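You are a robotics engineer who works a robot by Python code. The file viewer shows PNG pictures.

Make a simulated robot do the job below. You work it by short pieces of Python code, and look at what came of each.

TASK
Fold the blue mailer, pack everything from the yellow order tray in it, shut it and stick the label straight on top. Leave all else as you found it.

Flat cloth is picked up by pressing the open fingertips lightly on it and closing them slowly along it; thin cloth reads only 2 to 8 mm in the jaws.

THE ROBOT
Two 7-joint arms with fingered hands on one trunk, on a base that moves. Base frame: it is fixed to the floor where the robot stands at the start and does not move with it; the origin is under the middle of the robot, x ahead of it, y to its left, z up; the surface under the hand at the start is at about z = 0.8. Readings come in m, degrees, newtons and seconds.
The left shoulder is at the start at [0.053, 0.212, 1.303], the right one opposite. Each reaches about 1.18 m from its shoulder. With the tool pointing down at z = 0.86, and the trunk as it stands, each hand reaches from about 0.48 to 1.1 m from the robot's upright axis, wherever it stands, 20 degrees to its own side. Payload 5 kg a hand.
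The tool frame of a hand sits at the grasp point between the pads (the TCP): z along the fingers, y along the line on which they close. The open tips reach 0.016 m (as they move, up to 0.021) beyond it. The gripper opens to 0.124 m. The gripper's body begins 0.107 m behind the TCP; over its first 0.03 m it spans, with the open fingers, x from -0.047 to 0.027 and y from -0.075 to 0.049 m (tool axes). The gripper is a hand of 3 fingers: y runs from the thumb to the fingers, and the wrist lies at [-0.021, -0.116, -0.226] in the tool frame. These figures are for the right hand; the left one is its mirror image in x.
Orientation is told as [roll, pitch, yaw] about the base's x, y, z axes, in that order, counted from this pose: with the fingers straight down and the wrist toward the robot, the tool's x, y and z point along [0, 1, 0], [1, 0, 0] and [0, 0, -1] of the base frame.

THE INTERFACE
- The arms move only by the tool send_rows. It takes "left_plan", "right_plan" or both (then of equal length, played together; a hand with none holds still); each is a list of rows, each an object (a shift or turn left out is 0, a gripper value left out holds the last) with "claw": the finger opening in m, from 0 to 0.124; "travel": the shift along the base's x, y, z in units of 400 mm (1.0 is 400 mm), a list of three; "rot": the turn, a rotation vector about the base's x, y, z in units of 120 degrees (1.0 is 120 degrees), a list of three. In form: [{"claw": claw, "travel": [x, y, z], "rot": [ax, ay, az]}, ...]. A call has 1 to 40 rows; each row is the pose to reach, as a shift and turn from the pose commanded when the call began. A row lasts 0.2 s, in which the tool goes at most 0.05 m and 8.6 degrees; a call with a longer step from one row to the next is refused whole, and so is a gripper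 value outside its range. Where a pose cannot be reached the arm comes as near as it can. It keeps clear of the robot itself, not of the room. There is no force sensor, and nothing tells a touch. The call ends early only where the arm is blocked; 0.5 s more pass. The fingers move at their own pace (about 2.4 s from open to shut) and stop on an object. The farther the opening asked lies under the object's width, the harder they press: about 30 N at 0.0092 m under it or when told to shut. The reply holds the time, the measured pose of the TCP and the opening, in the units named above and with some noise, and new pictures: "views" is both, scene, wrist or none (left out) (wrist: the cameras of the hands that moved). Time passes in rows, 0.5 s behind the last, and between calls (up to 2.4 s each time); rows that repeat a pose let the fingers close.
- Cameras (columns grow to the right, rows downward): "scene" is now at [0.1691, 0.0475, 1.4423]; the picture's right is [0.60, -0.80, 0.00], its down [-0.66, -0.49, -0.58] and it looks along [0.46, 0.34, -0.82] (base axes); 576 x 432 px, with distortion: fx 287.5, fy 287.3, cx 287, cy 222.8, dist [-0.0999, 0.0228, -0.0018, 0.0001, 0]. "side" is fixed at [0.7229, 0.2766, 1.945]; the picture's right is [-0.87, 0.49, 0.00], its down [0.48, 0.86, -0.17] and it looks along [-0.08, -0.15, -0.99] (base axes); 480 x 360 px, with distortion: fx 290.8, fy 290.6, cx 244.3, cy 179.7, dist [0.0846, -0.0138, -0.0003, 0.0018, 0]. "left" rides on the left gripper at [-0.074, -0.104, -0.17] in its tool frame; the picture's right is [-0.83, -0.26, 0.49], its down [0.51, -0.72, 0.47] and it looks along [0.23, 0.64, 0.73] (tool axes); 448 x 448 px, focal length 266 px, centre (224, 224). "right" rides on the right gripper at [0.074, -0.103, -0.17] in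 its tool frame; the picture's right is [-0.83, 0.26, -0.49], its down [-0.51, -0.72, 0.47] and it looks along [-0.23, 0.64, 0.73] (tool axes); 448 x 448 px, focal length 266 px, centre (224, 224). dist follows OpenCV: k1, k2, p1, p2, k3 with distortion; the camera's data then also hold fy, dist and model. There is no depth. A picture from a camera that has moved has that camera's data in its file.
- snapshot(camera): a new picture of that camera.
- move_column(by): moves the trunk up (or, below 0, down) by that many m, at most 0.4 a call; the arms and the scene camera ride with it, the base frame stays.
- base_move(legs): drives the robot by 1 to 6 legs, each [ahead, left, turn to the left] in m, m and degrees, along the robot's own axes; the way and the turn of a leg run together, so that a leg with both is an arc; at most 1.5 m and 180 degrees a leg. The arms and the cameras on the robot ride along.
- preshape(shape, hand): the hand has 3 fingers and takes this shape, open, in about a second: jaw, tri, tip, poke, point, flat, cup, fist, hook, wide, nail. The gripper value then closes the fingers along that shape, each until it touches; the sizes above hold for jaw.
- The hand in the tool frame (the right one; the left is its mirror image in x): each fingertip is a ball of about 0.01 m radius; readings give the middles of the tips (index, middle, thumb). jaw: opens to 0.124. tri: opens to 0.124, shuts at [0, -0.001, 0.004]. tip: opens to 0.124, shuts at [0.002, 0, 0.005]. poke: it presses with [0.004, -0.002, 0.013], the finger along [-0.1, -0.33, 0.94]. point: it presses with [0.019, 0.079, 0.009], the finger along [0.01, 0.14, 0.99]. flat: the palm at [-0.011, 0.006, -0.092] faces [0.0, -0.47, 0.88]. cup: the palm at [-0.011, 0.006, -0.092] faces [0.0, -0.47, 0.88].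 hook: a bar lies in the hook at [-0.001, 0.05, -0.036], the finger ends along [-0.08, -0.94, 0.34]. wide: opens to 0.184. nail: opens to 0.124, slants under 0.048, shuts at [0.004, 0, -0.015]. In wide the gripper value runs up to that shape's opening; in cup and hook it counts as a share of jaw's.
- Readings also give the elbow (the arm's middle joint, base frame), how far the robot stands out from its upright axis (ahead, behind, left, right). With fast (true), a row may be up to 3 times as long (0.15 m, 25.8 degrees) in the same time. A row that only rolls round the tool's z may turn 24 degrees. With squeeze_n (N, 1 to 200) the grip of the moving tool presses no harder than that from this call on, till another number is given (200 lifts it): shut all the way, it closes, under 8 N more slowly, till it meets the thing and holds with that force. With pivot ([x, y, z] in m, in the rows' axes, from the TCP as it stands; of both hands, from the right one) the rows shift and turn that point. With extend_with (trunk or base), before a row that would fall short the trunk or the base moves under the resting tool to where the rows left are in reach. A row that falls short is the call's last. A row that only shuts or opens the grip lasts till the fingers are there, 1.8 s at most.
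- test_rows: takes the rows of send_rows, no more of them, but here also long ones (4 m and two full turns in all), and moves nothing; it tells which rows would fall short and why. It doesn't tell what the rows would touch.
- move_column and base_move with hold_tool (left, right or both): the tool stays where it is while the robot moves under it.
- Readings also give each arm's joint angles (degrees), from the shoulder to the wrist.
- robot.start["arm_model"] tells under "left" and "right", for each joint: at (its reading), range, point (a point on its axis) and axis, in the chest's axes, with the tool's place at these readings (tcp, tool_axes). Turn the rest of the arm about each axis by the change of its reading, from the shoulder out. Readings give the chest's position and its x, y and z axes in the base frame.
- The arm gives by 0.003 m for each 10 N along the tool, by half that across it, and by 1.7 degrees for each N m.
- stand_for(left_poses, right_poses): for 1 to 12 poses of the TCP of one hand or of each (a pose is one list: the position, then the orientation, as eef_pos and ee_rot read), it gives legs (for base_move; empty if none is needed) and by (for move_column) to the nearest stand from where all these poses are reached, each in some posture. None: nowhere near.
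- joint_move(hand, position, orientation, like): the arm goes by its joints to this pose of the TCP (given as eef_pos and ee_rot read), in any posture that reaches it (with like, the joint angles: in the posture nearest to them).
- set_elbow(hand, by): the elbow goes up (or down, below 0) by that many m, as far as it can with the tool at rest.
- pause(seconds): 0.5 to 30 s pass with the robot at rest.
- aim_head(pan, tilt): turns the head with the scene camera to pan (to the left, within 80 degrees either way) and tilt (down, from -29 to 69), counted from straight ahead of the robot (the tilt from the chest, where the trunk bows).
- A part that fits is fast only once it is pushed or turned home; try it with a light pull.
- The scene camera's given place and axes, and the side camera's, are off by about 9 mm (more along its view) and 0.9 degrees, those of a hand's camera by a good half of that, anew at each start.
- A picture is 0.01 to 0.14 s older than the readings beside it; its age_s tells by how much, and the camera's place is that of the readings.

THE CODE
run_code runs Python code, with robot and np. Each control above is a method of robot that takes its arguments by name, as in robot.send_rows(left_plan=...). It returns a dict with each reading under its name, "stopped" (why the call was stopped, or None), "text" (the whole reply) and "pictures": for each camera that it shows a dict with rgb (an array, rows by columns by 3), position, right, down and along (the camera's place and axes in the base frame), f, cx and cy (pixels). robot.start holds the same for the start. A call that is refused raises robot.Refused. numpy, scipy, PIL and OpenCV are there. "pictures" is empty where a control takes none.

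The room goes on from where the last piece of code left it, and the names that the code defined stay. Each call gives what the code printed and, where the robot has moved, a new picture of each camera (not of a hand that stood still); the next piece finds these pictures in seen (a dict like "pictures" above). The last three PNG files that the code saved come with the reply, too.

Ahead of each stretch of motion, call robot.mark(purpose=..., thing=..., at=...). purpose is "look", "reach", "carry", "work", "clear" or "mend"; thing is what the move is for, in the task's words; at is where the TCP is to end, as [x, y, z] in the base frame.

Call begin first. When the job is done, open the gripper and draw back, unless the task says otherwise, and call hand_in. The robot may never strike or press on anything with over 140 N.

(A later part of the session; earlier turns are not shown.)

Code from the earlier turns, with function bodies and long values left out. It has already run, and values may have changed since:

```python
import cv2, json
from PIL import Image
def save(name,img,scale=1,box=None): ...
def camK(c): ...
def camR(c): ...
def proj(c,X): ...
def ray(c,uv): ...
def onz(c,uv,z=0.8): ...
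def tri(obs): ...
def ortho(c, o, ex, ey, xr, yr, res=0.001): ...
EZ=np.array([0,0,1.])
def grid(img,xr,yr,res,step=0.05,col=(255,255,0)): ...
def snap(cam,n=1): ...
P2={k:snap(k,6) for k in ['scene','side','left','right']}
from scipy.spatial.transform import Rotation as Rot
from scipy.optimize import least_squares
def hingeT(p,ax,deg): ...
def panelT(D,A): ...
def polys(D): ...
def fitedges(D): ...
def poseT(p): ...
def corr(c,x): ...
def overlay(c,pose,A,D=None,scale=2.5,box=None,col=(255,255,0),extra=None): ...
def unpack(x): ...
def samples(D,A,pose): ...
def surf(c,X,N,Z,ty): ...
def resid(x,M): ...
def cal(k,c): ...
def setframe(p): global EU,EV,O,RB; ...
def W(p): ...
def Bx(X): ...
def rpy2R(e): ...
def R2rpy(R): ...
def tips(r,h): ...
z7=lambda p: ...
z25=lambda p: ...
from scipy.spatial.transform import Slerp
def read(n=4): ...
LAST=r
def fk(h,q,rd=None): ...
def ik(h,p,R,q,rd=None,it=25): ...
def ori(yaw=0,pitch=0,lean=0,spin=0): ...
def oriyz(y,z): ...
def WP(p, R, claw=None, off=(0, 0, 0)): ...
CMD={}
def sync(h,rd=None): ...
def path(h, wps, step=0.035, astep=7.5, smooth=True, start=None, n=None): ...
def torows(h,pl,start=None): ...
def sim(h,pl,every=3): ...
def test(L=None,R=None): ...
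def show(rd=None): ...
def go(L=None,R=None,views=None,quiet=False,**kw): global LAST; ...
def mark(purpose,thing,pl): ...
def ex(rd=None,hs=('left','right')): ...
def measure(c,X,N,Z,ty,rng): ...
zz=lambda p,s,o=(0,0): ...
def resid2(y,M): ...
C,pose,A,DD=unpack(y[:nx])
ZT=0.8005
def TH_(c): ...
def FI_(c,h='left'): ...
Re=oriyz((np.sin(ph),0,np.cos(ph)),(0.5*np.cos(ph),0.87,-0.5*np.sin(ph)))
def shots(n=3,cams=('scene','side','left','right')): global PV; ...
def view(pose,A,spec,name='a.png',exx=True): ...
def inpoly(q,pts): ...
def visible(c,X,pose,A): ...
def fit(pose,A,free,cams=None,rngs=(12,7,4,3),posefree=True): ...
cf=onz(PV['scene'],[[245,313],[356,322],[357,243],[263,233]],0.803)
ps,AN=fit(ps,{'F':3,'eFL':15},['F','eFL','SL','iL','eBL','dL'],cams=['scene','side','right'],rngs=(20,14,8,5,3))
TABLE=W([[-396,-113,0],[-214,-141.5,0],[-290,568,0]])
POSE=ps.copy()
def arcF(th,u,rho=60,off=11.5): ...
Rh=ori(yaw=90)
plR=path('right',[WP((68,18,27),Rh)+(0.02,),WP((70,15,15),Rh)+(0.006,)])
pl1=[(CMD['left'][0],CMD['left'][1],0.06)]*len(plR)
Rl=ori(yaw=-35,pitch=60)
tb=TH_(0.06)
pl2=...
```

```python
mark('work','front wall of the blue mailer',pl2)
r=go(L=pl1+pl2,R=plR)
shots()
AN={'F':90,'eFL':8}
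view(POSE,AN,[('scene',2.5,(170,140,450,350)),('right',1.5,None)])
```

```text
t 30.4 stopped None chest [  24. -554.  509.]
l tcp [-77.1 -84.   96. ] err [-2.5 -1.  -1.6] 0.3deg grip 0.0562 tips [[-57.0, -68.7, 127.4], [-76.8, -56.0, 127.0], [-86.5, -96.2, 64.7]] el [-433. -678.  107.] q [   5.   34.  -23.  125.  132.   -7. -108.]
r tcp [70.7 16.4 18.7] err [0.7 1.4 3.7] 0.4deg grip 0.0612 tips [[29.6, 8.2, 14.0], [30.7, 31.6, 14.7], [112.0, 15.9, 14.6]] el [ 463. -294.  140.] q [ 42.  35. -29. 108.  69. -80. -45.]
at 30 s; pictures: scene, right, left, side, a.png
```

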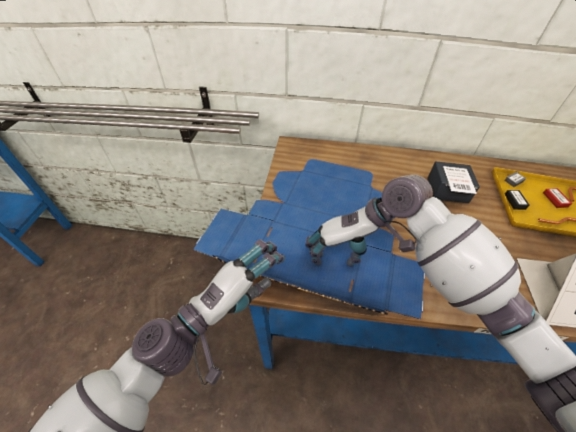

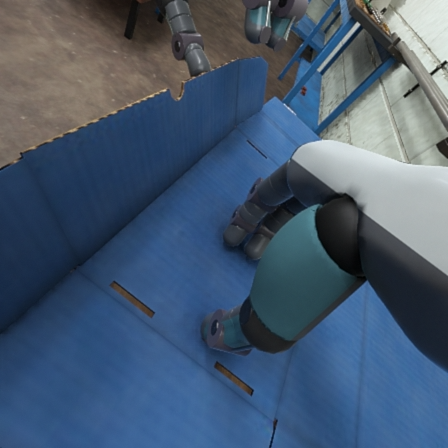

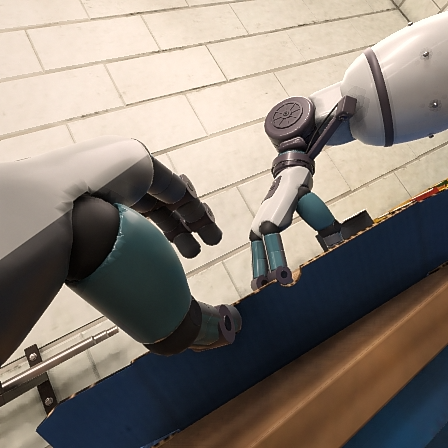

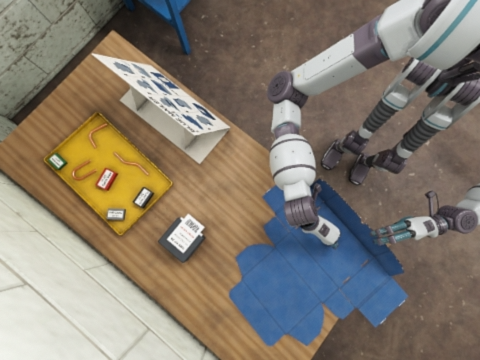

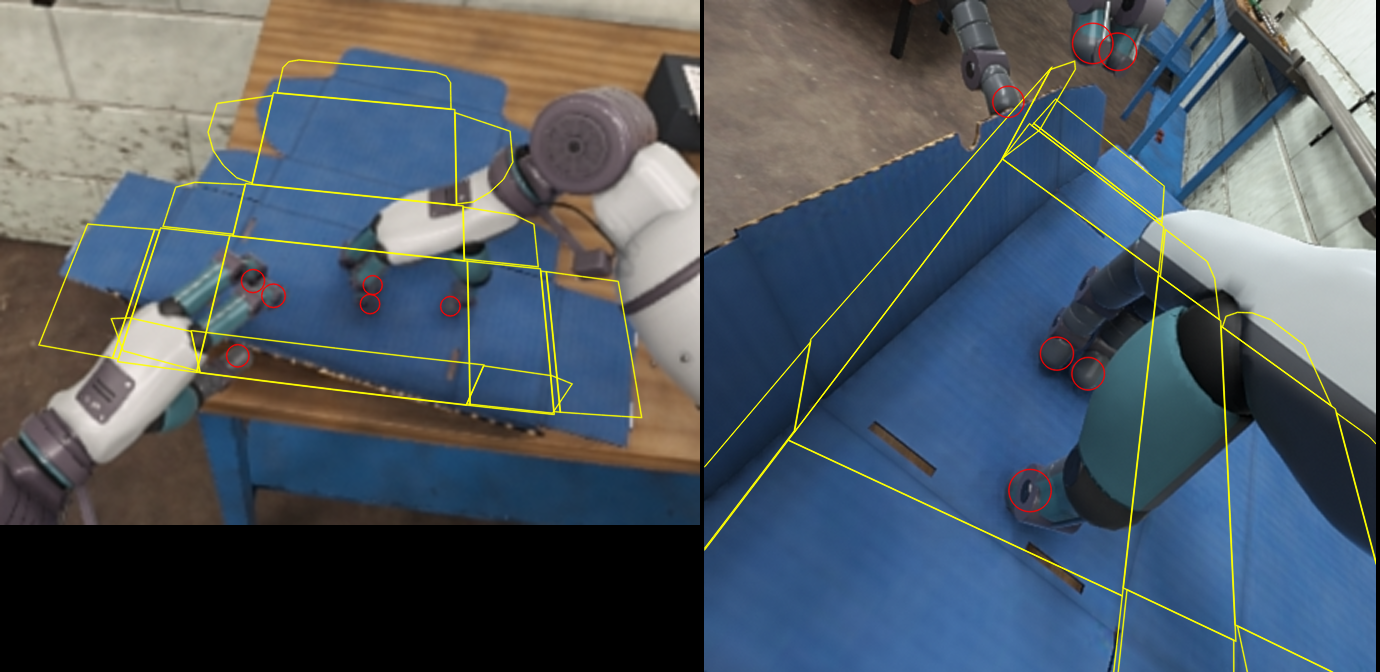

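```python
def guess(cam,uvs,flat,z=0.803):
    X=onz(PV[cam],uvs,z)[:,:2];f=np.array(flat,float)*0.001
    a=X-X.mean(0);b=f-f.mean(0);t=np.arctan2((b[:,0]*a[:,1]-b[:,1]*a[:,0]).sum(),(a*b).sum())
    Rr=np.array([[np.cos(t),-np.sin(t)],[np.sin(t),np.cos(t)]]);c0=X.mean(0)-Rr@f.mean(0)
    return np.r_[c0,0.802,np.degrees(t)+90]
ps=guess('scene',[[220.5,209],[194.5,249],[421,317]],[(-299.4,80),(-299.4,-80),(299.4,-80)]);print(ps,Bx(ps[:3]))
ps,AN=fit(ps,{'F':55,'eFL':3},['F','eFL','eFR','SL'],cams=['scene','side','right'],rngs=(15,10,6,4,3))
view(ps,AN,[('scene',2.5,(170,140,450,350)),('right',1.5,None)])
view(ps,AN,[('left',1.7,None),('side',3,(220,160,440,360))],'b.png')
```

```text
[ 0.5  0.5  0.8 11.6] [ 3.9 27.6  1.5]
[200, 293, 104] rms 0.42 centre [ 2.1 25.1  1.5] heading 11.3 {'F': 61.8, 'eFL': 5.5, 'eFR': -2.2, 'SL': 1.9}
at 30 s; pictures: a.png, b.png
```

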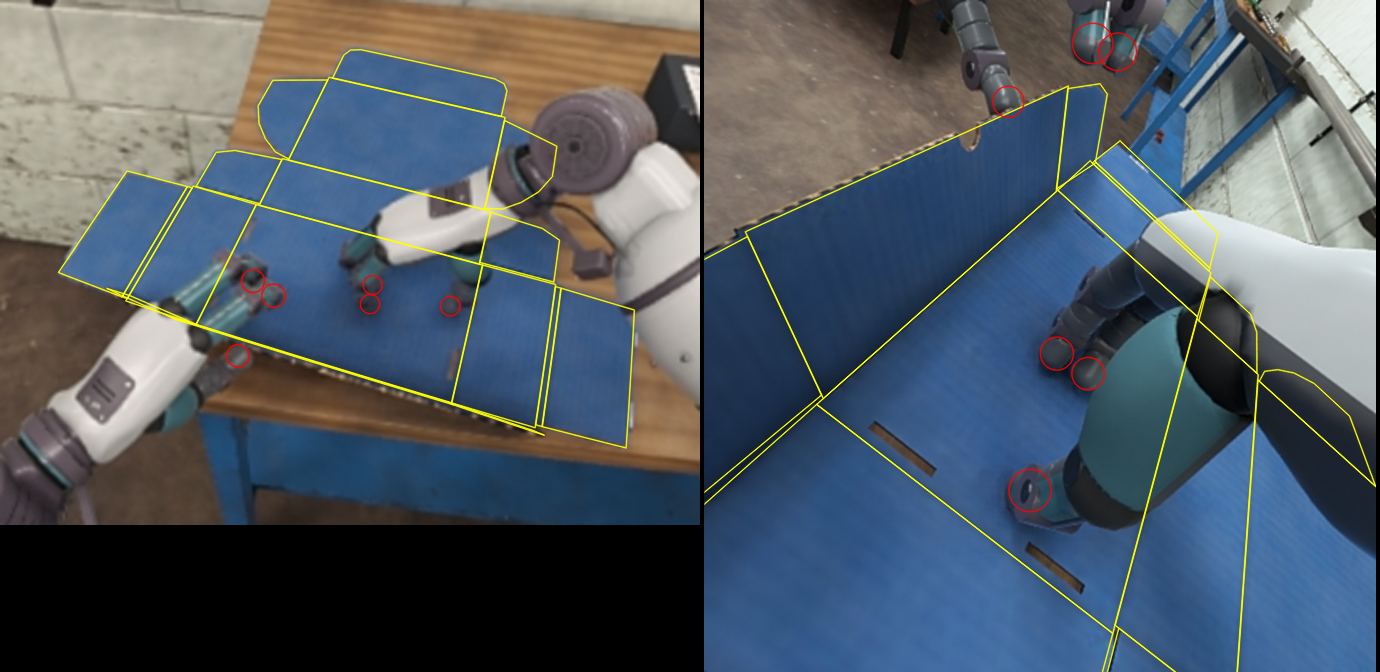

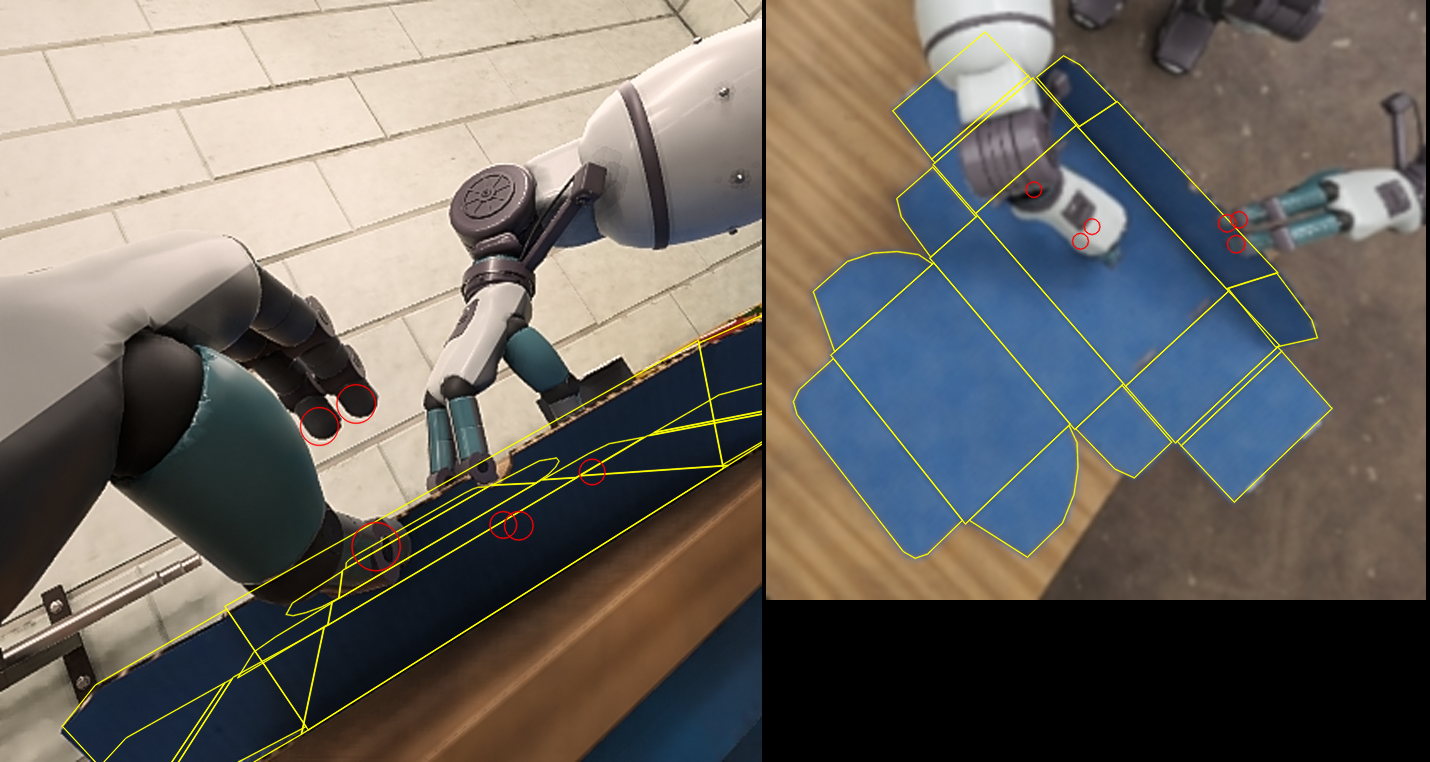

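```python
POSE=ps.copy();setframe(POSE);print(Bx(TABLE),Bx(tips(LAST,'left')),Bx(tips(LAST,'right')))
pR=Bx(CMD['right'][0])
plR=path('right',[WP([pR[0],pR[1],9.5],CMD['right'][1])],n=2)
Rl=ori(yaw=-25,pitch=55)
pl2=path('left',[WP(arcF(64,-60,66),CMD['left'][1],None,tb)+(0.008,)]+[WP(arcF(a,-60,62),Rl,None,tb)+(0.011,) for a in(78,90,100,110,122)])
pl2+=path('left',[WP(arcF(a,-60,62),Rl,None,tb)+(0.015,) for a in(105,90,72)],start=pl2[-1])
sim('left',pl2);t=test(L=pl2,R=plR)
if 'every row' in t['text']:
    mark('work','front wall of the blue mailer',pl2)
    r=go(L=[CMD['left']]+pl2,R=plR)
    shots()
    ps,AN=fit(POSE,{'F':88,'eFL':3},['F','eFL','eFR','SL'],cams=['scene','side','right'],rngs=(20,15,10,6,4,3))
    view(ps,AN,[('scene',2.5,(170,140,450,350)),('right',1.5,None)])
```

```text
[[-136.9 -168.4    0. ]
 [  44.1 -134.1    0. ]
 [-265.6  508.7    0. ]] [[ -39.3 -103.7  127.4]
 [ -61.3  -95.2  127. ]
 [ -62.8 -136.5   64.7]] [[ 30.2 -11.2  14. ]
 [ 26.7  12.   14.7]
 [109.6  12.7  14.6]]
l 0 tcp [ -53. -115.   93.] wr [-174. -338.  106.] el [-288. -767.  102.] q [   6.   34.  -24.  124.  132.   -7. -108.] 
l 3 tcp [-51. -86.  96.] wr [-176. -304.  130.] el [-371. -702.  139.] q [  20.   43.  -37.  124.  135.    4. -102.] 
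l 6 tcp [-51. -54.  98.] wr [-176. -273.  132.] el [-379. -667.  139.] q [  25.   43.  -40.  121.  136.    5. -102.] 
l 9 tcp [-51. -71.  98.] wr [-176. -290.  133.] el [-377. -684.  140.] q [  23.   43.  -39.  123.  135.    5. -102.] 
l 11 tcp [-51. -97.  91.] wr [-177. -316.  126.] el [-364. -717.  137.] q [  17.   43.  -35.  124.  134.    3. -102.] 
every row is in reach
left fingertips at the last pose, as now bent (base frame): [[0.387, 0.494, 0.921], [0.392, 0.518, 0.921], [0.346, 0.512, 0.862]]
right fingertips at the last pose, as now bent (base frame): [[0.462, 0.444, 0.807], [0.484, 0.452, 0.808], [0.502, 0.371, 0.807]]
t 34.2 stopped None chest [ 136. -565.  510.]
l tcp [-51.7 -97.4  91.3] err [-0.7 -0.1 -0. ] 0.3deg grip 0.0597 tips [[-33.5, -76.6, 120.6], [-55.2, -67.5, 120.4], [-60.6, -115.3, 55.3]] el [-362. -717.  140.] q [ 16.  43. -34. 124. 130.   2. -99.]
r tcp [68.7  4.7 18.4] err [0.2 1.2 8.9] 0.4deg grip 0.06 tips [[31.5, -12.2, 13.5], [26.6, 11.7, 14.2], [108.9, 13.3, 14.2]] el [ 517. -222.  140.] q [ 42.  35. -29. 108.  69. -80. -45.]
[173, 290, 105] rms 0.40 centre [0.2 3.6 1.5] heading 10.3 {'F': 68.8, 'eFL': -1.6, 'eFR': -2.8, 'SL': 1.3}
at 34 s; pictures: scene, left, side, a.png
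```

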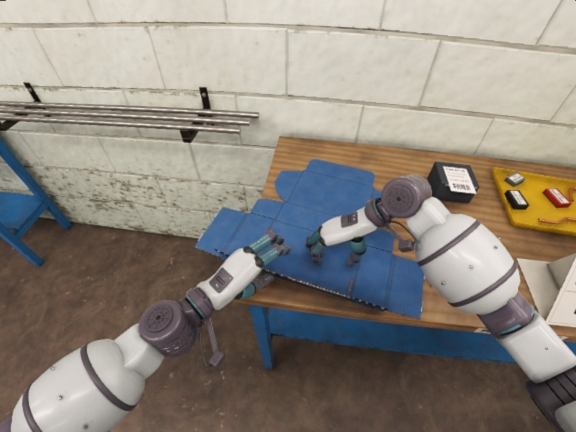

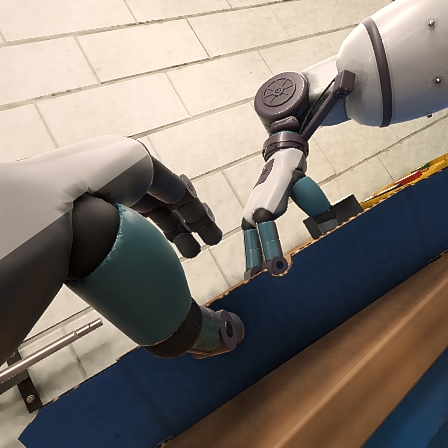

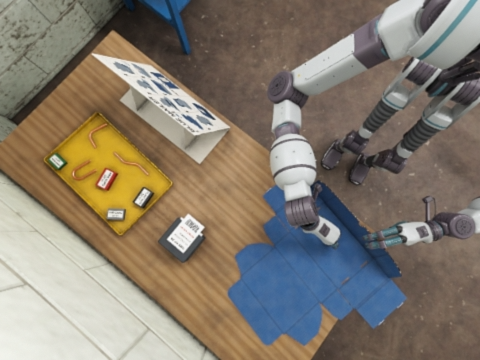

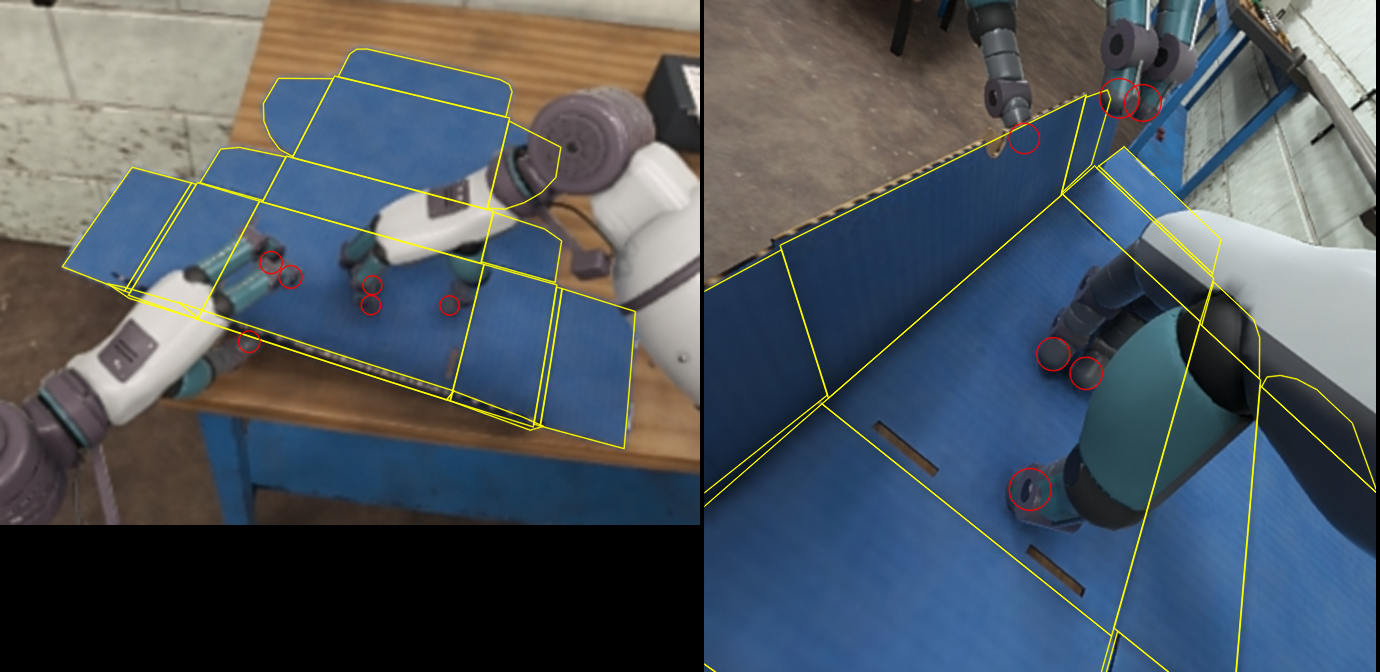

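```python
POSE=ps.copy();setframe(POSE)
pl2=path('left',[WP(arcF(a,-60,66),Rl,None,tb)+(0.012,) for a in(55,38)])
mark('clear','front wall of the blue mailer',pl2)
r=go(L=pl2)
shots()
ps,AN=fit(POSE,{'F':55,'eFL':0},['F','eFL','eFR'],cams=['scene','side','right'],rngs=(20,15,10,6,4,3))
view(ps,AN,[('left',1.5,None),('right',1.5,None)])
```

```text
t 35.3 stopped None chest [ 146. -566.  510.]
l tcp [ -50.9 -126.7   67.9] err [ 0.5 -0.6  0.4] 0.4deg grip 0.0599 tips [[-33.0, -105.6, 97.2], [-55.0, -96.9, 97.0], [-59.4, -144.8, 31.9]] el [-308. -767.  122.] q [   9.   39.  -28.  123.  127.   -4. -100.]
r tcp [68.7  2.2 18.4] err [0.3 1.  8.9] 0.4deg grip 0.06 tips [[31.8, -15.3, 13.5], [26.4, 8.5, 14.2], [108.7, 11.6, 14.2]] el [ 521. -217.  140.] q [ 42.  35. -29. 108.  69. -80. -45.]
[219, 287, 100] rms 0.38 centre [ 0.1 -0.1  1.5] heading 10.3 {'F': 56.9, 'eFL': 6.6, 'eFR': -1.5}
at 35 s; pictures: scene, left, side, a.png
```

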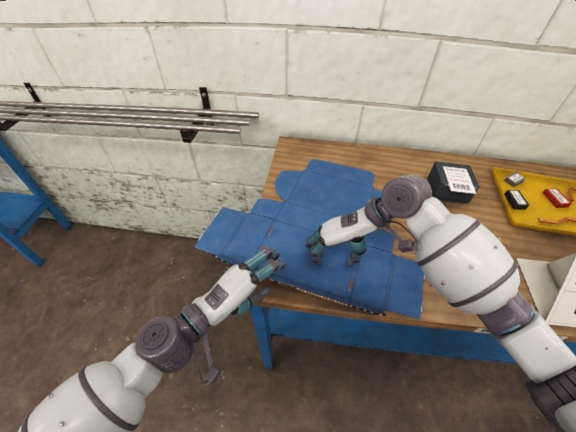

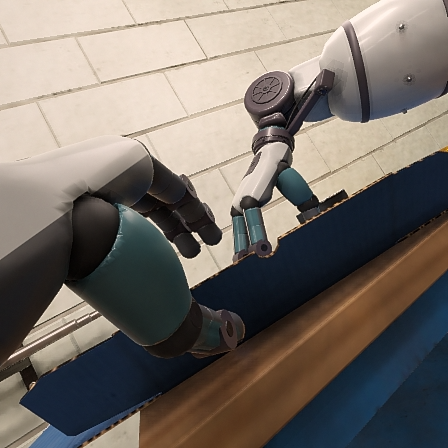

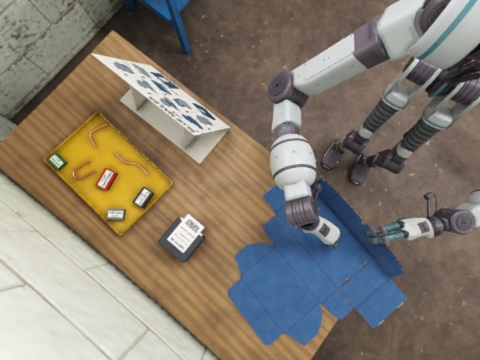

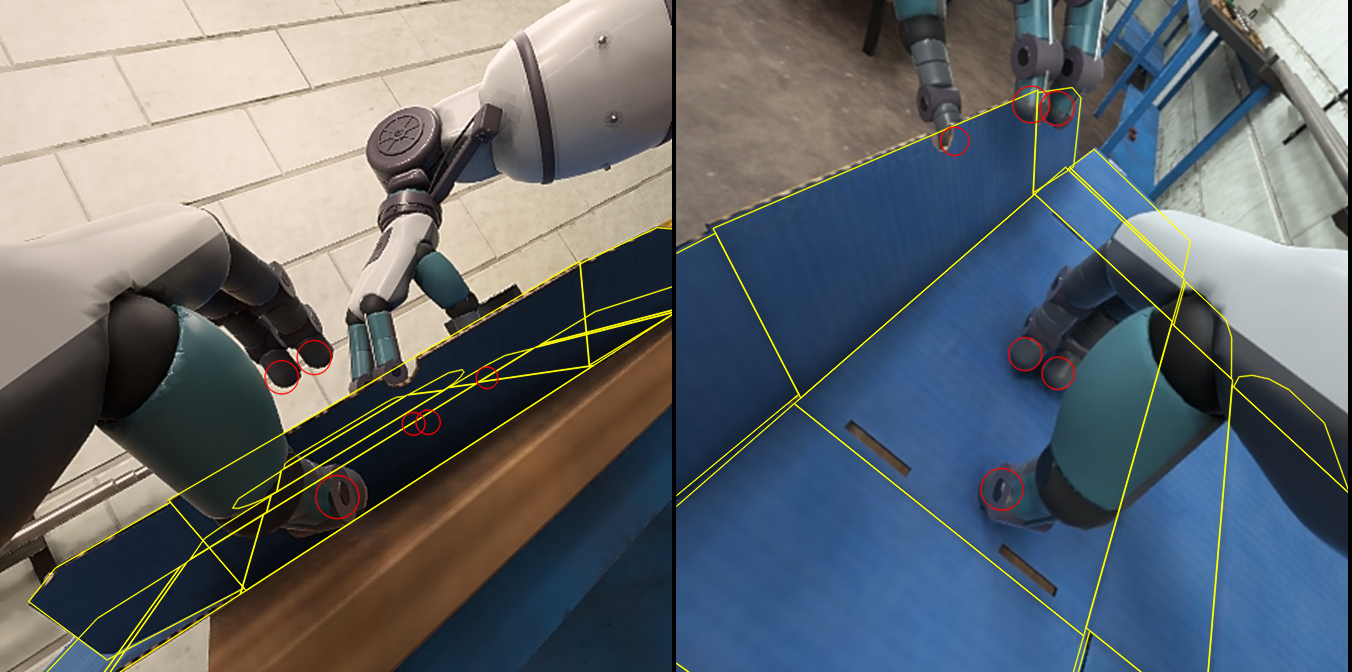

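```python
def lerp3(c,a,b,d):
    return np.array([np.interp(c,[0,60,124,184],[a[i],b[i],d[i],d[i]+(d[i]-b[i])*0.9]) for i in range(len(a))])
SHAPE={'left':'jaw','right':'jaw'};SHP={}
def hand(h,claw):
    c=claw*1000;s=[]
    if SHAPE[h]=='jaw':
        for x,n in((9,'ix'),(-16,'md')):
            tip=np.array([c/2+10,4.8]);dip=lerp3(c,(26,-8),(51,-12),(74,-16));pip=lerp3(c,(44,-36),(57,-42),(66,-48));mcp=np.array([36,-90.])
            s+=[(n+'tip',x,*tip,10),(n+'dip',x,*dip,12),(n+'mid',x,*(dip+pip)/2,10),(n+'pip',x,*pip,13),(n+'prox',x,*(pip+mcp)/2,12),(n+'mcp',x,*mcp,14)]
        tip=np.array([-c/2-10.5,2.8]);ip=lerp3(c,(-22,-20),(-47,-22),(-71,-24));mc=lerp3(c,(-35,-51),(-52,-53),(-66,-55));md=lerp3(c,(-40,-82),(-50,-84),(-58,-84))
        s+=[('thtip',0,*tip,10),('thip',0,*ip,14),('thprox',0,*(ip+mc)/2,12),('thmcp',0,*mc,15),('thmid',0,*md,20),('thbase',0,-45,-112,20)]
    else: s+=SHP[SHAPE[h]]
    s+=[('palm',8,18,-108,20),('palm',-20,18,-108,20),('palm',6,-12,-125,22),('palm',-24,-12,-125,22),('palm',-12,-45,-150,32),('flange',-21,-78,-176,40),('wrist',-21,-116,-226,56),('cam',77,-108,-180,22),('stalk',45,-98,-186,10)]
    a=np.array([q[1:] for q in s],float)
    if h=='left': a[:,0]*=-1
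    return [q[0] for q in s],a[:,:3]*0.001,a[:,3]*0.001
def spheres(h,pose,pts=None):
    n,X,rr=hand(h,pose[2]);X=pose[0]+X@pose[1].T
    if pts is not None:
        wr,el,sh=pts[5],pts[3],pts[1];n=list(n)
        for f,r_ in((0.18,.05),(0.36,.072),(0.5,.076),(0.65,.055),(0.82,.045),(1,.06)):
            n.append('fore%.1f'%f);X=np.r_[X,[wr+(el-wr)*f]];rr=np.r_[rr,r_]
        for f in(0.2,0.4,0.6):
            n.append('upper');X=np.r_[X,[el+(sh-el)*f]];rr=np.r_[rr,0.055]
    return n,X,rr
def sph_now(h):
    _,_,pts,_=fk(h,LAST[h+'_joint angles']);return spheres(h,(np.array(LAST[h+'_eef_pos']),rpy2R(LAST[h+'_ee_rot']),LAST[h+'_gripper_width']),pts)
e_=[(X,r_) for h in('left','right') for X,r_ in zip(*sph_now(h)[1:])]
Image.fromarray(overlay(PV['scene'],None,{},scale=2.5,box=(0,130,576,432),extra=e_)).save('a.png')
e_=[(X,r_) for X,r_ in zip(*sph_now('right')[1:])]
Image.fromarray(overlay(PV['left'],None,{},scale=4,box=(200,20,448,300),extra=e_)).save('b.png')
```

```text
at 35 s; pictures: a.png, b.png
```

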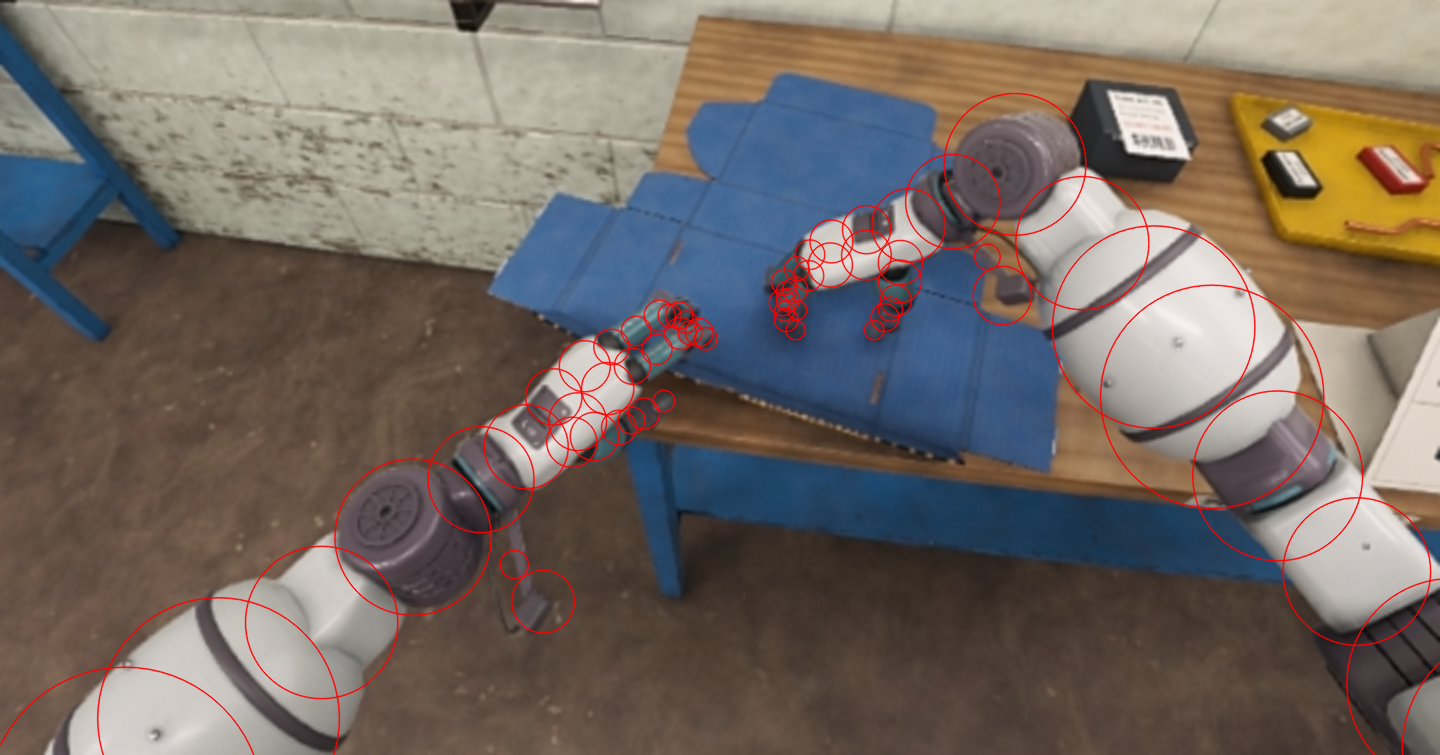

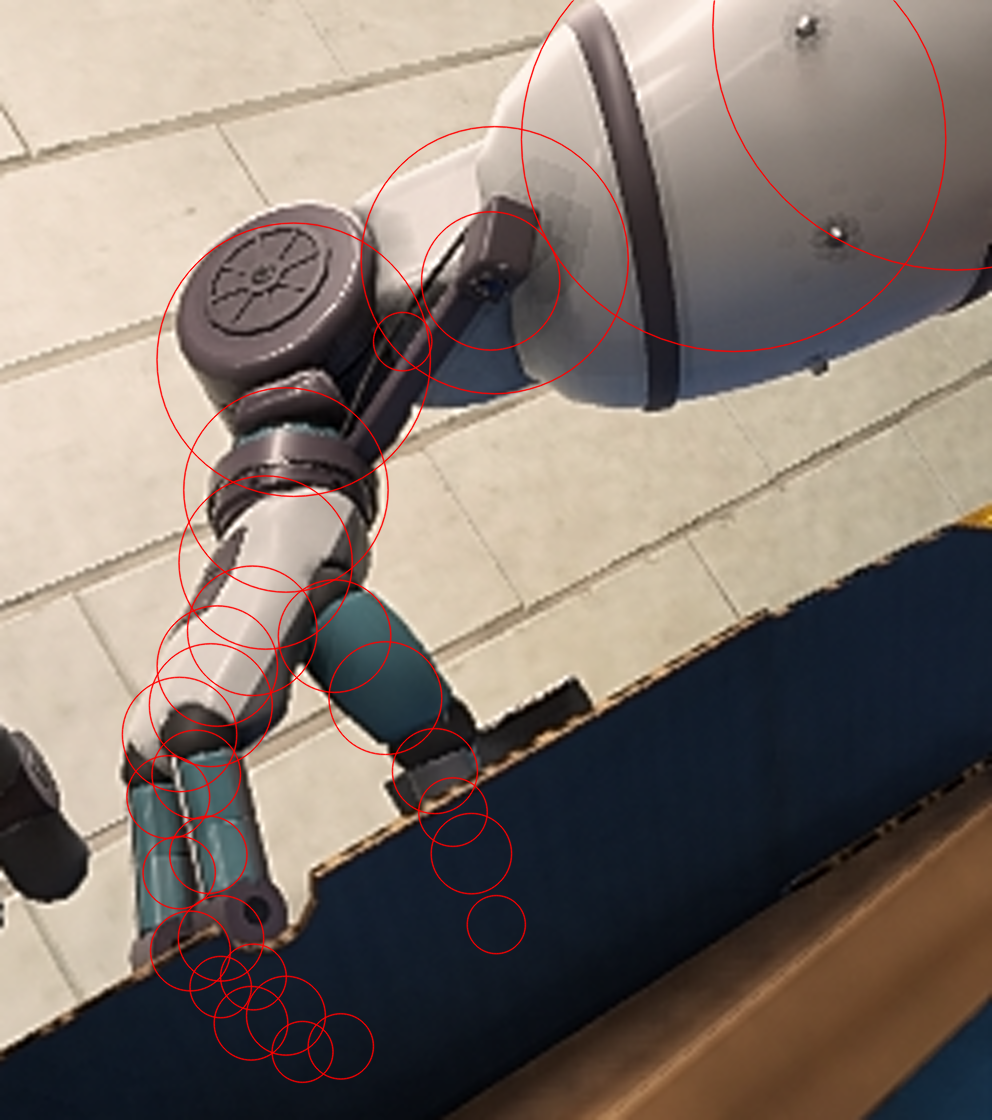

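```python
_t=TABLE[1]-TABLE[0];TU=_t/np.linalg.norm(_t);TV=np.array([-TU[1],TU[0],0]);TO=TABLE[0].copy();TO[2]=ZT
def Tb(X): return (np.array(X,float)-TO)@np.array([TU,TV,EZ]).T*1000
def TW(p): return TO+np.array(p,float)@np.array([TU,TV,EZ])*0.001
THEAD=np.degrees(np.arctan2(TV[1],TV[0]));print(THEAD)
cs=cal('side',P2['side']);cc=cal('scene',P2['scene'])
LM={}
for n,a,b in [('cTL',(1152,664),(620,659)),('cTR',(430,95),(902,527)),('cBR',(850,175),(970,745)),('cBL',(1400,615),(724,938)),('cfoot',(1187,868),(617,822)),('dBL',(1072,1555),(348,707)),('dBR',(900,1410),(440,675)),('lFL',(1222,1308),(394,768)),('lFR',(1108,1215),(457,737)),('lBL',(1074,1494),(368,708)),('lBR',(958,1394),(425,685)),('tBL',(635,1365),(505,641)),('tFL',(998,1003),(580,745))]:
    LM[n]=tri([(cs,z7(a)),(cc,z25(b))])[0];print(n,Tb(LM[n]))
def dbox(p,lo,hi):
    d=np.maximum(np.array(lo)-p,p-np.array(hi));return np.where((d>0).any(1),np.linalg.norm(np.maximum(d,0),axis=1),d.max(1))
def dpoly(p,q):
    cnt=np.array(q,np.float32);d2=np.array([-cv2.pointPolygonTest(cnt,(float(a),float(b)),True) for a,b,_ in p])
    return np.hypot(np.maximum(d2,0),p[:,2])
def clear(sp,pose,A,skip=()):
    n,X,rr=sp;out={};p=Tb(X);r_=rr*1000
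    def put(k,d):
        d=d-r_;d=np.where([any(s in m for s in skip) for m in n],999,d) if k not in('table','card','disp','wall') else d
        i=np.argmin(d);out[k]=(d[i],n[i])
    put('table',dbox(p,(0,0,-30),(1400,690,0)))
    put('wall',700-p[:,1])
    a=Tb(LM['cBL']);b=Tb(LM['cTR']);f=Tb(LM['cfoot'])
    e1=Tb(LM['cBR'])-a;L1=np.linalg.norm(e1);e1/=L1;e2=Tb(LM['cTL'])-a;e2-=e1*(e2@e1);L2=np.linalg.norm(e2);e2/=L2
    put('card',dbox((p-a)@np.array([e1,e2,np.cross(e1,e2)]).T,(0,0,-3),(L1,L2,3)))
    d0=Tb(LM['dBL']);put('disp',dbox(p,(d0[0]-3,d0[1]-115,0),(d0[0]+122,d0[1]+3,76)))
    if pose is not None:
        T=panelT(DD,A);Wm=poseT(pose)
        for k,q in polys(DD).items():
            if k[0]=='r':continue
            Mi=np.linalg.inv(Wm@T[k]);put(k,dpoly(X@Mi[:3,:3].T+Mi[:3,3],q)-1.3)
    return out
def check(L=None,R=None,state=None,lim=12,every=1,skip=(),verbose=False):
    n=max(len(L or []),len(R or []));qs={h:np.array(LAST[h+'_joint angles']) for h in('left','right')}
    for i in range(n):
        sp={};msg=''
        for h,pl in(('left',L),('right',R)):
            ps_=pl[min(i,len(pl)-1)] if pl else CMD[h]
            qs[h],e,pts=ik(h,ps_[0],ps_[1],qs[h]);sp[h]=spheres(h,ps_,pts)
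            if e>0.002: msg+=' %s IKERR %.3f q%s'%(h[0],e,qs[h].round())
            elif verbose and pl and (i%verbose==0 or i==n-1): msg+=' %s q%s el%s'%(h[0],qs[h].round().astype(int),Tb(pts[3]).round().astype(int))
        if i%every and i!=n-1: continue
        st=state(i) if callable(state) else state or (None,None)
        for h,pl in(('left',L),('right',R)):
            c=clear(sp[h],*st,skip=skip)
            msg+=''.join(' %s:%s-%s %.0f'%(h[0],v[1],k,v[0]) for k,v in c.items() if v[0]<lim and not(k in('table','base') and 'tip' in v[1] and v[0]>-7))
        d=np.linalg.norm(sp['left'][1][:,None]-sp['right'][1][None],axis=2)-sp['left'][2][:,None]-sp['right'][2][None];a,b=np.unravel_index(d.argmin(),d.shape)
        if d.min()<0.035: msg+=' HANDS %s-%s %.0f'%(sp['left'][0][a],sp['right'][0][b],d.min()*1000)
        if msg: print(i,msg)
POSE=ps.copy();setframe(POSE);print('centre in table frame',Tb(POSE[:3]),'shoulders',Tb(fk('left',LAST['left_joint angles'])[2][1]),Tb(fk('right',LAST['right_joint angles'])[2][1]))
```

```text
22.016954788219962
cTL [749.9 175.4 263.7]
cTR [1169.9  177.3  264. ]
cBR [1168.3   22.1    6.8]
cBL [750.2  24.8   3.1]
cfoot [749.  216.    1.6]
dBL [547.6 523.8  74.9]
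dBR [666.1 526.5  64.4]
lFL [564.3 385.8  71.8]
lFR [640.8 386.3  74.5]
lBL [566.4 500.5  78.8]
lBR [642.1 500.   78.7]
tBL [795.1 604.3  20.4]
tFL [775.7 340.7  14.7]
centre in table frame [166.7 143.3   1.5] shoulders [ -17.2 -454.6  502.8] [ 401.1 -389.   502.9]
at 35 s; pictures: none, as the robot has not moved
```

```python
def inframe(pose,fn):
    setframe(pose)
    try: return fn()
    finally: setframe(POSE)
def wallF(th,u,rho): return arcF(th,u,rho,0)
PT=np.r_[TW((135,155,0))[:2],0.802,THEAD+30]
Rp=lambda:ori(yaw=0,pitch=33)
pl1=path('left',[WP(wallF(57,-70,56),Rp(),0.06)+(0.012,)],astep=6)
plR1=path('right',[WP((60,0,32),ori(yaw=90),0.03)+(0.008,)])
pl1c=[(pl1[-1][0],pl1[-1][1],0.0)]
n=14;ss=(1-np.cos(np.pi*np.arange(1,n+1)/n))/2
PS=[POSE+(PT-POSE)*s for s in ss]
pl2=[inframe(p,lambda:WP(wallF(57,-70,56),Rp(),0.0)) for p in PS]
RH2=lambda w:WP((40,-22,w),ori(yaw=0)@np.eye(3) if False else RB@Rot.from_euler('x',20,degrees=True).as_matrix()@RB.T@ori(yaw=70),0.03)
plR2=[]
for p,s in zip(PS,ss):
    a=inframe(p,lambda:WP((60,0,32),ori(yaw=90),0.03));b=inframe(p,lambda:RH2(32))
    plR2.append((a[0]+(b[0]-a[0])*s,Slerp([0,1],Rot.from_matrix([a[1],b[1]]))(s).as_matrix(),0.03))
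A57={'F':57,'eFL':6}
print(len(pl1),len(plR1));check(pl1,plR1,(POSE,A57));print('--');check(pl2,plR2,lambda i:(PS[i],A57),skip=('tip',),verbose=4)
print('lid');check([pl2[-1]],[inframe(PT,lambda:RH2(17))],(PT,dict(A57,B=120)),lim=25,skip=('tip',))
t=test(L=pl1+pl2,R=plR1+[plR1[-1]]*(len(pl1)-len(plR1))+plR2)
```

```text
6 4
--
0  l q[  31   46  -56  133  154   52 -115] el[-350 -425  159] r q[ 40  34 -27 112  61 -78 -32] el[ 630 -185  133] l:thip-F 7
1  l:thip-F 7
2  l:thip-F 7
3  l:thip-F 7
4  l q[  26   38  -56  134  145   65 -115] el[-295 -438  112] r q[ 41  34 -29 112  61 -76 -39] el[ 626 -180  134] l:thip-F 7
5  l:thip-F 7
6  l:thip-F 7
7  l:thip-F 7
8  l q[  23   24  -57  130  130   83 -115] el[-185 -444   53] r q[ 41  34 -30 111  63 -71 -51] el[ 624 -180  133] l:thip-F 7
9  l:thip-F 7
10  l:thip-F 7
11  l:thip-F 7
12  l q[  22   15  -58  125  121   92 -114] el[-113 -437   33] r q[ 41  34 -30 110  67 -68 -61] el[ 624 -182  132] l:thip-F 7
13  l q[  22   14  -58  125  121   92 -114] el[-110 -437   32] r q[ 41  34 -30 110  67 -68 -61] el[ 624 -182  132] l:thip-F 7
lid
0  l:thip-F 7 r:ixdip-base 13 r:flange-lid 21 r:wrist-tuck 20 r:flange-dR 21
every row is in reach
left fingertips at the last pose, as now bent (base frame): [[0.372, 0.485, 0.866], [0.353, 0.5, 0.866], [0.324, 0.437, 0.823]]
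right fingertips at the last pose, as now bent (base frame): [[0.461, 0.499, 0.831], [0.481, 0.51, 0.84], [0.512, 0.435, 0.825]]
at 35 s; pictures: scene, side
```

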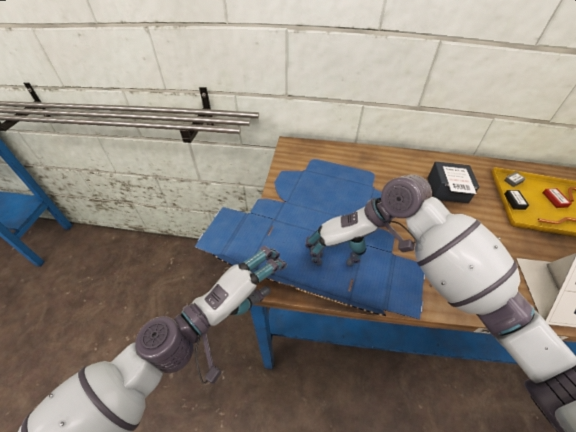

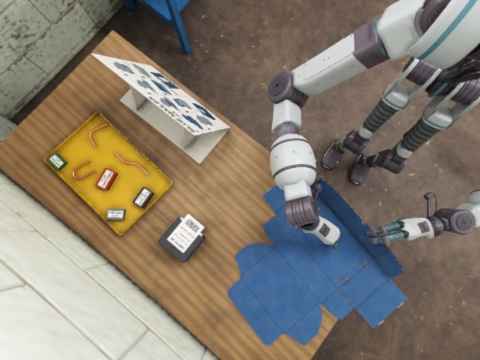

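```python
def flatori(d,n):
    d=np.array(d,float);d/=np.linalg.norm(d);n=np.array(n,float);n-=d*(n@d);n/=np.linalg.norm(n)
    return oriyz(0.883*d-0.469*n,0.469*d+0.883*n)
FT=(3.5,131,-24)
def backW(th,u=-105,rho=58,sg=20,off=11.3):
    t=np.radians(th);a=np.array([0,np.cos(t),np.sin(t)]);m=np.array([0,-np.sin(t),np.cos(t)]);s=np.radians(sg);U=np.array([1.,0,0])
    return WP(np.array([u,DD['b'],1.3])+rho*a-off*m,flatori(np.cos(s)*U+np.sin(s)*m,m),None,FT)
def pinchF(th,spin):
    t=np.radians(th);y_=np.array([0,np.sin(t),np.cos(t)]);dn=np.array([0,np.cos(t),-np.sin(t)]);s=np.radians(spin)
    return oriyz(y_,np.cos(s)*dn+np.sin(s)*np.array([1.,0,0]))
def simq(h,pl,every=4,q=None):
    q=np.array(LAST[h+'_joint angles']) if q is None else q
    for i,(p,R,c) in enumerate(pl):
        q,e,pts=ik(h,p,R,q)
        if i%every==0 or i==len(pl)-1 or e>0.002: print(h[0],i,'wr',Tb(pts[5]).round(),'el',Tb(pts[3]).round(),'q',q.round(),'ERR %.3f'%e if e>0.002 else '')
    return q
for spin in(0,35):
    print('spin',spin)
    pl1=path('left',[WP(wallF(57,-70,56),pinchF(57,spin),0.06)+(0.012,)],astep=6)
    pl2=[inframe(p,lambda:WP(wallF(57,-70,56),pinchF(57,spin),0.0)) for p in PS]
    q=simq('left',pl1+pl2,6)
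    pl3=inframe(PT,lambda:path('left',[WP((-150,-190,130),pinchF(57,spin),0.06),WP((-380,-150,60),flatori((1,0.8,-0.2),(0,-1,0))),WP((-380,20,-60),flatori((1,0.3,0.2),(0,-0.5,1))),backW(-15)]+[backW(a) for a in range(0,176,25)],start=pl2[-1]))
    q=simq('left',pl3,5,q)
```

```text
spin 0
l 0 wr [ -61. -167.  114.] el [-334. -515.  148.] q [ 14.  45. -37. 126. 128.   9. -98.] 
l 6 wr [  11. -169.  174.] el [-352. -423.  160.] q [  31.   46.  -56.  133.  154.   52. -115.] 
l 12 wr [ 114. -198.  174.] el [-244. -442.   80.] q [  25.   31.  -57.  133.  137.   75. -114.] 
l 18 wr [ 222. -183.  174.] el [-115. -435.   34.] q [  23.   15.  -58.  125.  121.   92. -114.] 
l 19 wr [ 224. -182.  174.] el [-112. -435.   33.] q [  23.   14.  -58.  125.  121.   93. -114.] 
l 0 wr [ 220. -203.  194.] el [-115. -444.   33.] q [  22.   15.  -59.  129.  120.   94. -116.] 
l 5 wr [ 185. -289.  258.] el [-143. -494.   41.] q [  16.   20.  -63.  144.  115.  100. -122.] 
l 6 wr [ 171. -297.  247.] el [-159. -517.   49.] q [  13.   22.  -61.  144.  118.   95. -115.] ERR 0.024
l 7 wr [ 149. -307.  227.] el [-185. -548.   63.] q [  10.   26.  -58.  144.  121.   88. -107.] ERR 0.050
l 8 wr [ 107. -321.  199.] el [-234. -584.   95.] q [  5.  33. -54. 144. 125.  78. -96.] ERR 0.071
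l 9 wr [  36. -335.  174.] el [-311. -610.  157.] q [ -1.  44. -47. 144. 130.  64. -81.] ERR 0.082
l 10 wr [ -45. -340.  169.] el [-387. -612.  241.] q [ -6.  57. -39. 144. 135.  49. -65.] ERR 0.078
l 11 wr [-105. -341.  179.] el [-435. -603.  318.] q [-12.  68. -30. 144. 137.  39. -51.] ERR 0.062
l 12 wr [-146. -344.  192.] el [-462. -588.  383.] q [-22.  76. -20. 144. 134.  32. -36.] ERR 0.037
l 13 wr [-174. -347.  204.] el [-484. -549.  448.] q [-37.  85.  -6. 144. 124.  32. -16.] ERR 0.008
l 15 wr [-251. -337.  164.] el [-475. -589.  452.] q [-56.  80.  16. 134.  72.  18.  44.] 
l 19 wr [-359. -282.   50.] el [-463. -279.  481.] q [-66. 125.  -2. 109.  68.  76.  80.] ERR 0.004
l 20 wr [-387. -260.   44.] el [-450. -249.  482.] q [-66. 114.   8. 105.  56.  67.  94.] ERR 0.035
l 21 wr [-426. -227.   41.] el [-455. -260.  482.] q [-66. 132.  -7.  98.  72.  87.  91.] ERR 0.087
l 22 wr [-459. -198.   45.] el [-416. -189.  486.] q [-66. 123.   4.  93.  62.  80. 100.] ERR 0.137
l 23 wr [-484. -171.   47.] el [-447. -242.  483.] q [-66. 134.  -6.  88.  72.  92. 101.] ERR 0.178
l 24 wr [-504. -146.   55.] el [-408. -176.  486.] q [-66. 126.   4.  84.  63.  86. 109.] ERR 0.219
l 25 wr [-518. -121.   60.] el [-435. -219.  484.] q [-66. 136.  -6.  81.  73.  97. 110.] ERR 0.256
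l 26 wr [-527.  -98.   68.] el [-396. -161.  487.] q [-66. 130.   4.  78.  64.  92. 118.] ERR 0.291
l 27 wr [-530.  -76.   73.] el [-421. -196.  485.] q [-66. 138.  -6.  76.  75. 102. 119.] ERR 0.320
l 28 wr [-527.  -56.   79.] el [-381. -142.  488.] q [-66. 133.   4.  75.  67.  98. 125.] ERR 0.346
l 29 wr [-516.  -33.   81.] el [-402. -168.  487.] q [-66. 142.  -6.  74.  78. 108. 128.] ERR 0.358
l 30 wr [-497.   -4.   85.] el [-350. -109.  490.] q [-66. 138.   4.  74.  71. 104. 136.] ERR 0.365
l 31 wr [-340.  -86.   47.] el [-337.  -98.  490.] q [-66. 147.  -1.  96.  87. 101. 172.] ERR 0.225
l 32 wr [-309.  -75.   48.] el [-336.  -96.  490.] q [-66. 147.   3.  98.  89. 100. 172.] ERR 0.222
l 33 wr [-278.  -69.   52.] el [-334.  -95.  490.] q [-66. 147.   6. 100.  92.  99. 172.] ERR 0.227
l 34 wr [-252.  -72.   56.] el [-333.  -94.  491.] q [-66. 147.   8. 102.  94.  99. 172.] ERR 0.236
l 35 wr [-264.  -61.   54.] el [-333.  -94.  491.] q [-66. 147.   8. 100.  91. 100. 172.] ERR 0.230
l 36 wr [-285.  -40.   53.] el [-333.  -94.  491.] q [-66. 147.   8.  96.  86. 102. 172.] ERR 0.219
l 37 wr [-305.  -16.   55.] el [-333.  -94.  491.] q [-66. 147.   8.  92.  81. 102. 172.] ERR 0.209
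l 38 wr [-321.    8.   60.] el [-333.  -94.  491.] q [-66. 147.   8.  89.  76. 103. 172.] ERR 0.200
l 39 wr [-335.   34.   66.] el [-333.  -93.  491.] q [-66. 147.   9.  85.  71. 103. 172.] ERR 0.194
l 40 wr [-341.   49.   71.] el [-332.  -93.  491.] q [-66. 147.  10.  83.  66. 102. 164.] ERR 0.187
l 41 wr [-345.   65.   77.] el [-332.  -93.  491.] q [-66. 147.  11.  81.  61. 102. 158.] ERR 0.178
l 42 wr [-348.   81.   84.] el [-331.  -92.  491.] q [-66. 147.  12.  79.  57. 100. 152.] ERR 0.167
l 43 wr [-349.   95.   90.] el [-331.  -92.  491.] q [-66. 147.  13.  77.  52.  99. 146.] ERR 0.155
l 44 wr [-349.  108.   96.] el [-330.  -91.  492.] q [-66. 147.  15.  76.  48.  97. 140.] ERR 0.142
l 45 wr [-347.  120.  102.] el [-330.  -91.  492.] q [-66. 147.  16.  75.  44.  95. 135.] ERR 0.128
l 46 wr [-344.  130.  108.] el [-329.  -90.  492.] q [-66. 147.  17.  74.  40.  93. 130.] ERR 0.111
l 47 wr [-339.  139.  113.] el [-328.  -90.  492.] q [-66. 147.  19.  74.  36.  90. 125.] ERR 0.094
l 48 wr [-334.  146.  117.] el [-328.  -89.  493.] q [-66. 147.  20.  73.  33.  88. 120.] ERR 0.077
l 49 wr [-328.  151.  120.] el [-327.  -89.  493.] q [-66. 147.  21.  73.  30.  84. 116.] ERR 0.060
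l 50 wr [-321.  155.  123.] el [-327.  -88.  493.] q [-66. 147.  22.  74.  28.  81. 112.] ERR 0.043
l 51 wr [-314.  157.  124.] el [-327.  -88.  493.] q [-66. 147.  23.  74.  26.  78. 107.] ERR 0.026
l 52 wr [-306.  157.  124.] el [-326.  -88.  494.] q [-66. 147.  24.  75.  24.  74. 103.] ERR 0.009
l 55 wr [-279.  117.  160.] el [-349. -110.  533.] q [-60. 143.  23.  87.  20.  52.  89.] 
l 60 wr [-223.   20.  181.] el [-413. -184.  526.] q [-60. 131.  32. 106.  13.  11.  62.] 
spin 35
l 0 wr [ -78. -155.  108.] el [-327. -520.  143.] q [ 13.  44. -33. 124. 130.   1. -95.] 
l 6 wr [-106. -117.  130.] el [-410. -424.  229.] q [ 35.  57. -55. 122. 154.   9. -80.] 
l 12 wr [ -14. -189.  130.] el [-345. -483.  154.] q [ 21.  47. -49. 130. 143.  34. -82.] 
l 18 wr [  98. -220.  130.] el [-225. -519.   75.] q [ 13.  30. -49. 130. 128.  55. -85.] 
l 19 wr [ 101. -220.  130.] el [-221. -519.   73.] q [ 13.  29. -49. 130. 128.  56. -85.] 
l 0 wr [  97. -239.  152.] el [-229. -530.   79.] q [ 12.  31. -49. 134. 128.  57. -87.] 
l 4 wr [  78. -308.  195.] el [-257. -584.  108.] q [  4.  36. -49. 144. 123.  60. -87.] ERR 0.013
l 5 wr [  69. -322.  185.] el [-267. -605.  122.] q [  1.  37. -48. 144. 120.  57. -82.] ERR 0.023
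l 6 wr [  27. -331.  174.] el [-308. -621.  159.] q [ -3.  44. -43. 144. 123.  49. -72.] ERR 0.034
l 7 wr [ -26. -338.  168.] el [-354. -633.  212.] q [ -8.  51. -36. 144. 125.  40. -60.] ERR 0.035
l 8 wr [ -80. -343.  172.] el [-394. -641.  271.] q [-15.  59. -27. 144. 126.  31. -47.] ERR 0.026
l 9 wr [-127. -348.  183.] el [-423. -644.  329.] q [-24.  65. -16. 144. 125.  25. -34.] ERR 0.006
l 10 wr [-176. -348.  174.] el [-407. -685.  345.] q [-35.  62.  -1. 140. 117.  10. -19.] 
l 15 wr [-357. -284.   48.] el [-326. -690.  221.] q [-19.  45.   9. 109. 140. -52. -14.] 
l 20 wr [-402. -189. -132.] el [-299. -536.  123.] q [ 10.  38. -11.  72. 154. -82.  -1.] 
l 25 wr [-343. -100. -239.] el [-226. -388.   76.] q [  29.   26.  -20.   42.  164. -102.   23.] 
l 30 wr [-235.   37. -184.] el [-161. -323.   65.] q [ 36.  16. -14.  47. 164. -89.  64.] 
l 35 wr [-283.  125. -152.] el [-172. -204.  124.] q [  52.   15.  -19.   25.  153. -115.   39.] 
l 36 wr [-292.  137. -135.] el [-196. -197.  140.] q [  55.   19.  -37.   26.  164. -115.   29.] ERR 0.005
l 37 wr [-300.  149. -117.] el [-210. -195.  149.] q [  56.   21.  -42.   28.  164. -115.   22.] ERR 0.008
l 38 wr [-308.  161.  -97.] el [-224. -190.  160.] q [  58.   23.  -47.   30.  164. -115.   15.] ERR 0.009
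l 39 wr [-314.  173.  -79.] el [-236. -183.  173.] q [  60.   25.  -53.   31.  164. -115.    7.] ERR 0.007
l 40 wr [-319.  185.  -62.] el [-245. -174.  188.] q [  63.   26.  -60.   32.  164. -115.   -1.] ERR 0.003
l 45 wr [-322.  192.   52.] el [-330. -215.  229.] q [ 64.  38. -61.  57. 146. -98. -24.] 
l 50 wr [-289.  135.  147.] el [-396. -278.  266.] q [ 62.  50. -60.  82. 127. -74. -38.] 
l 55 wr [-234.   40.  183.] el [-434. -339.  296.] q [ 58.  59. -62. 103. 101. -46. -43.] 
l 56 wr [-223.   20.  181.] el [-439. -349.  299.] q [ 57.  60. -63. 106.  94. -41. -42.]
at 35 s; pictures: none, as the robot has not moved
```

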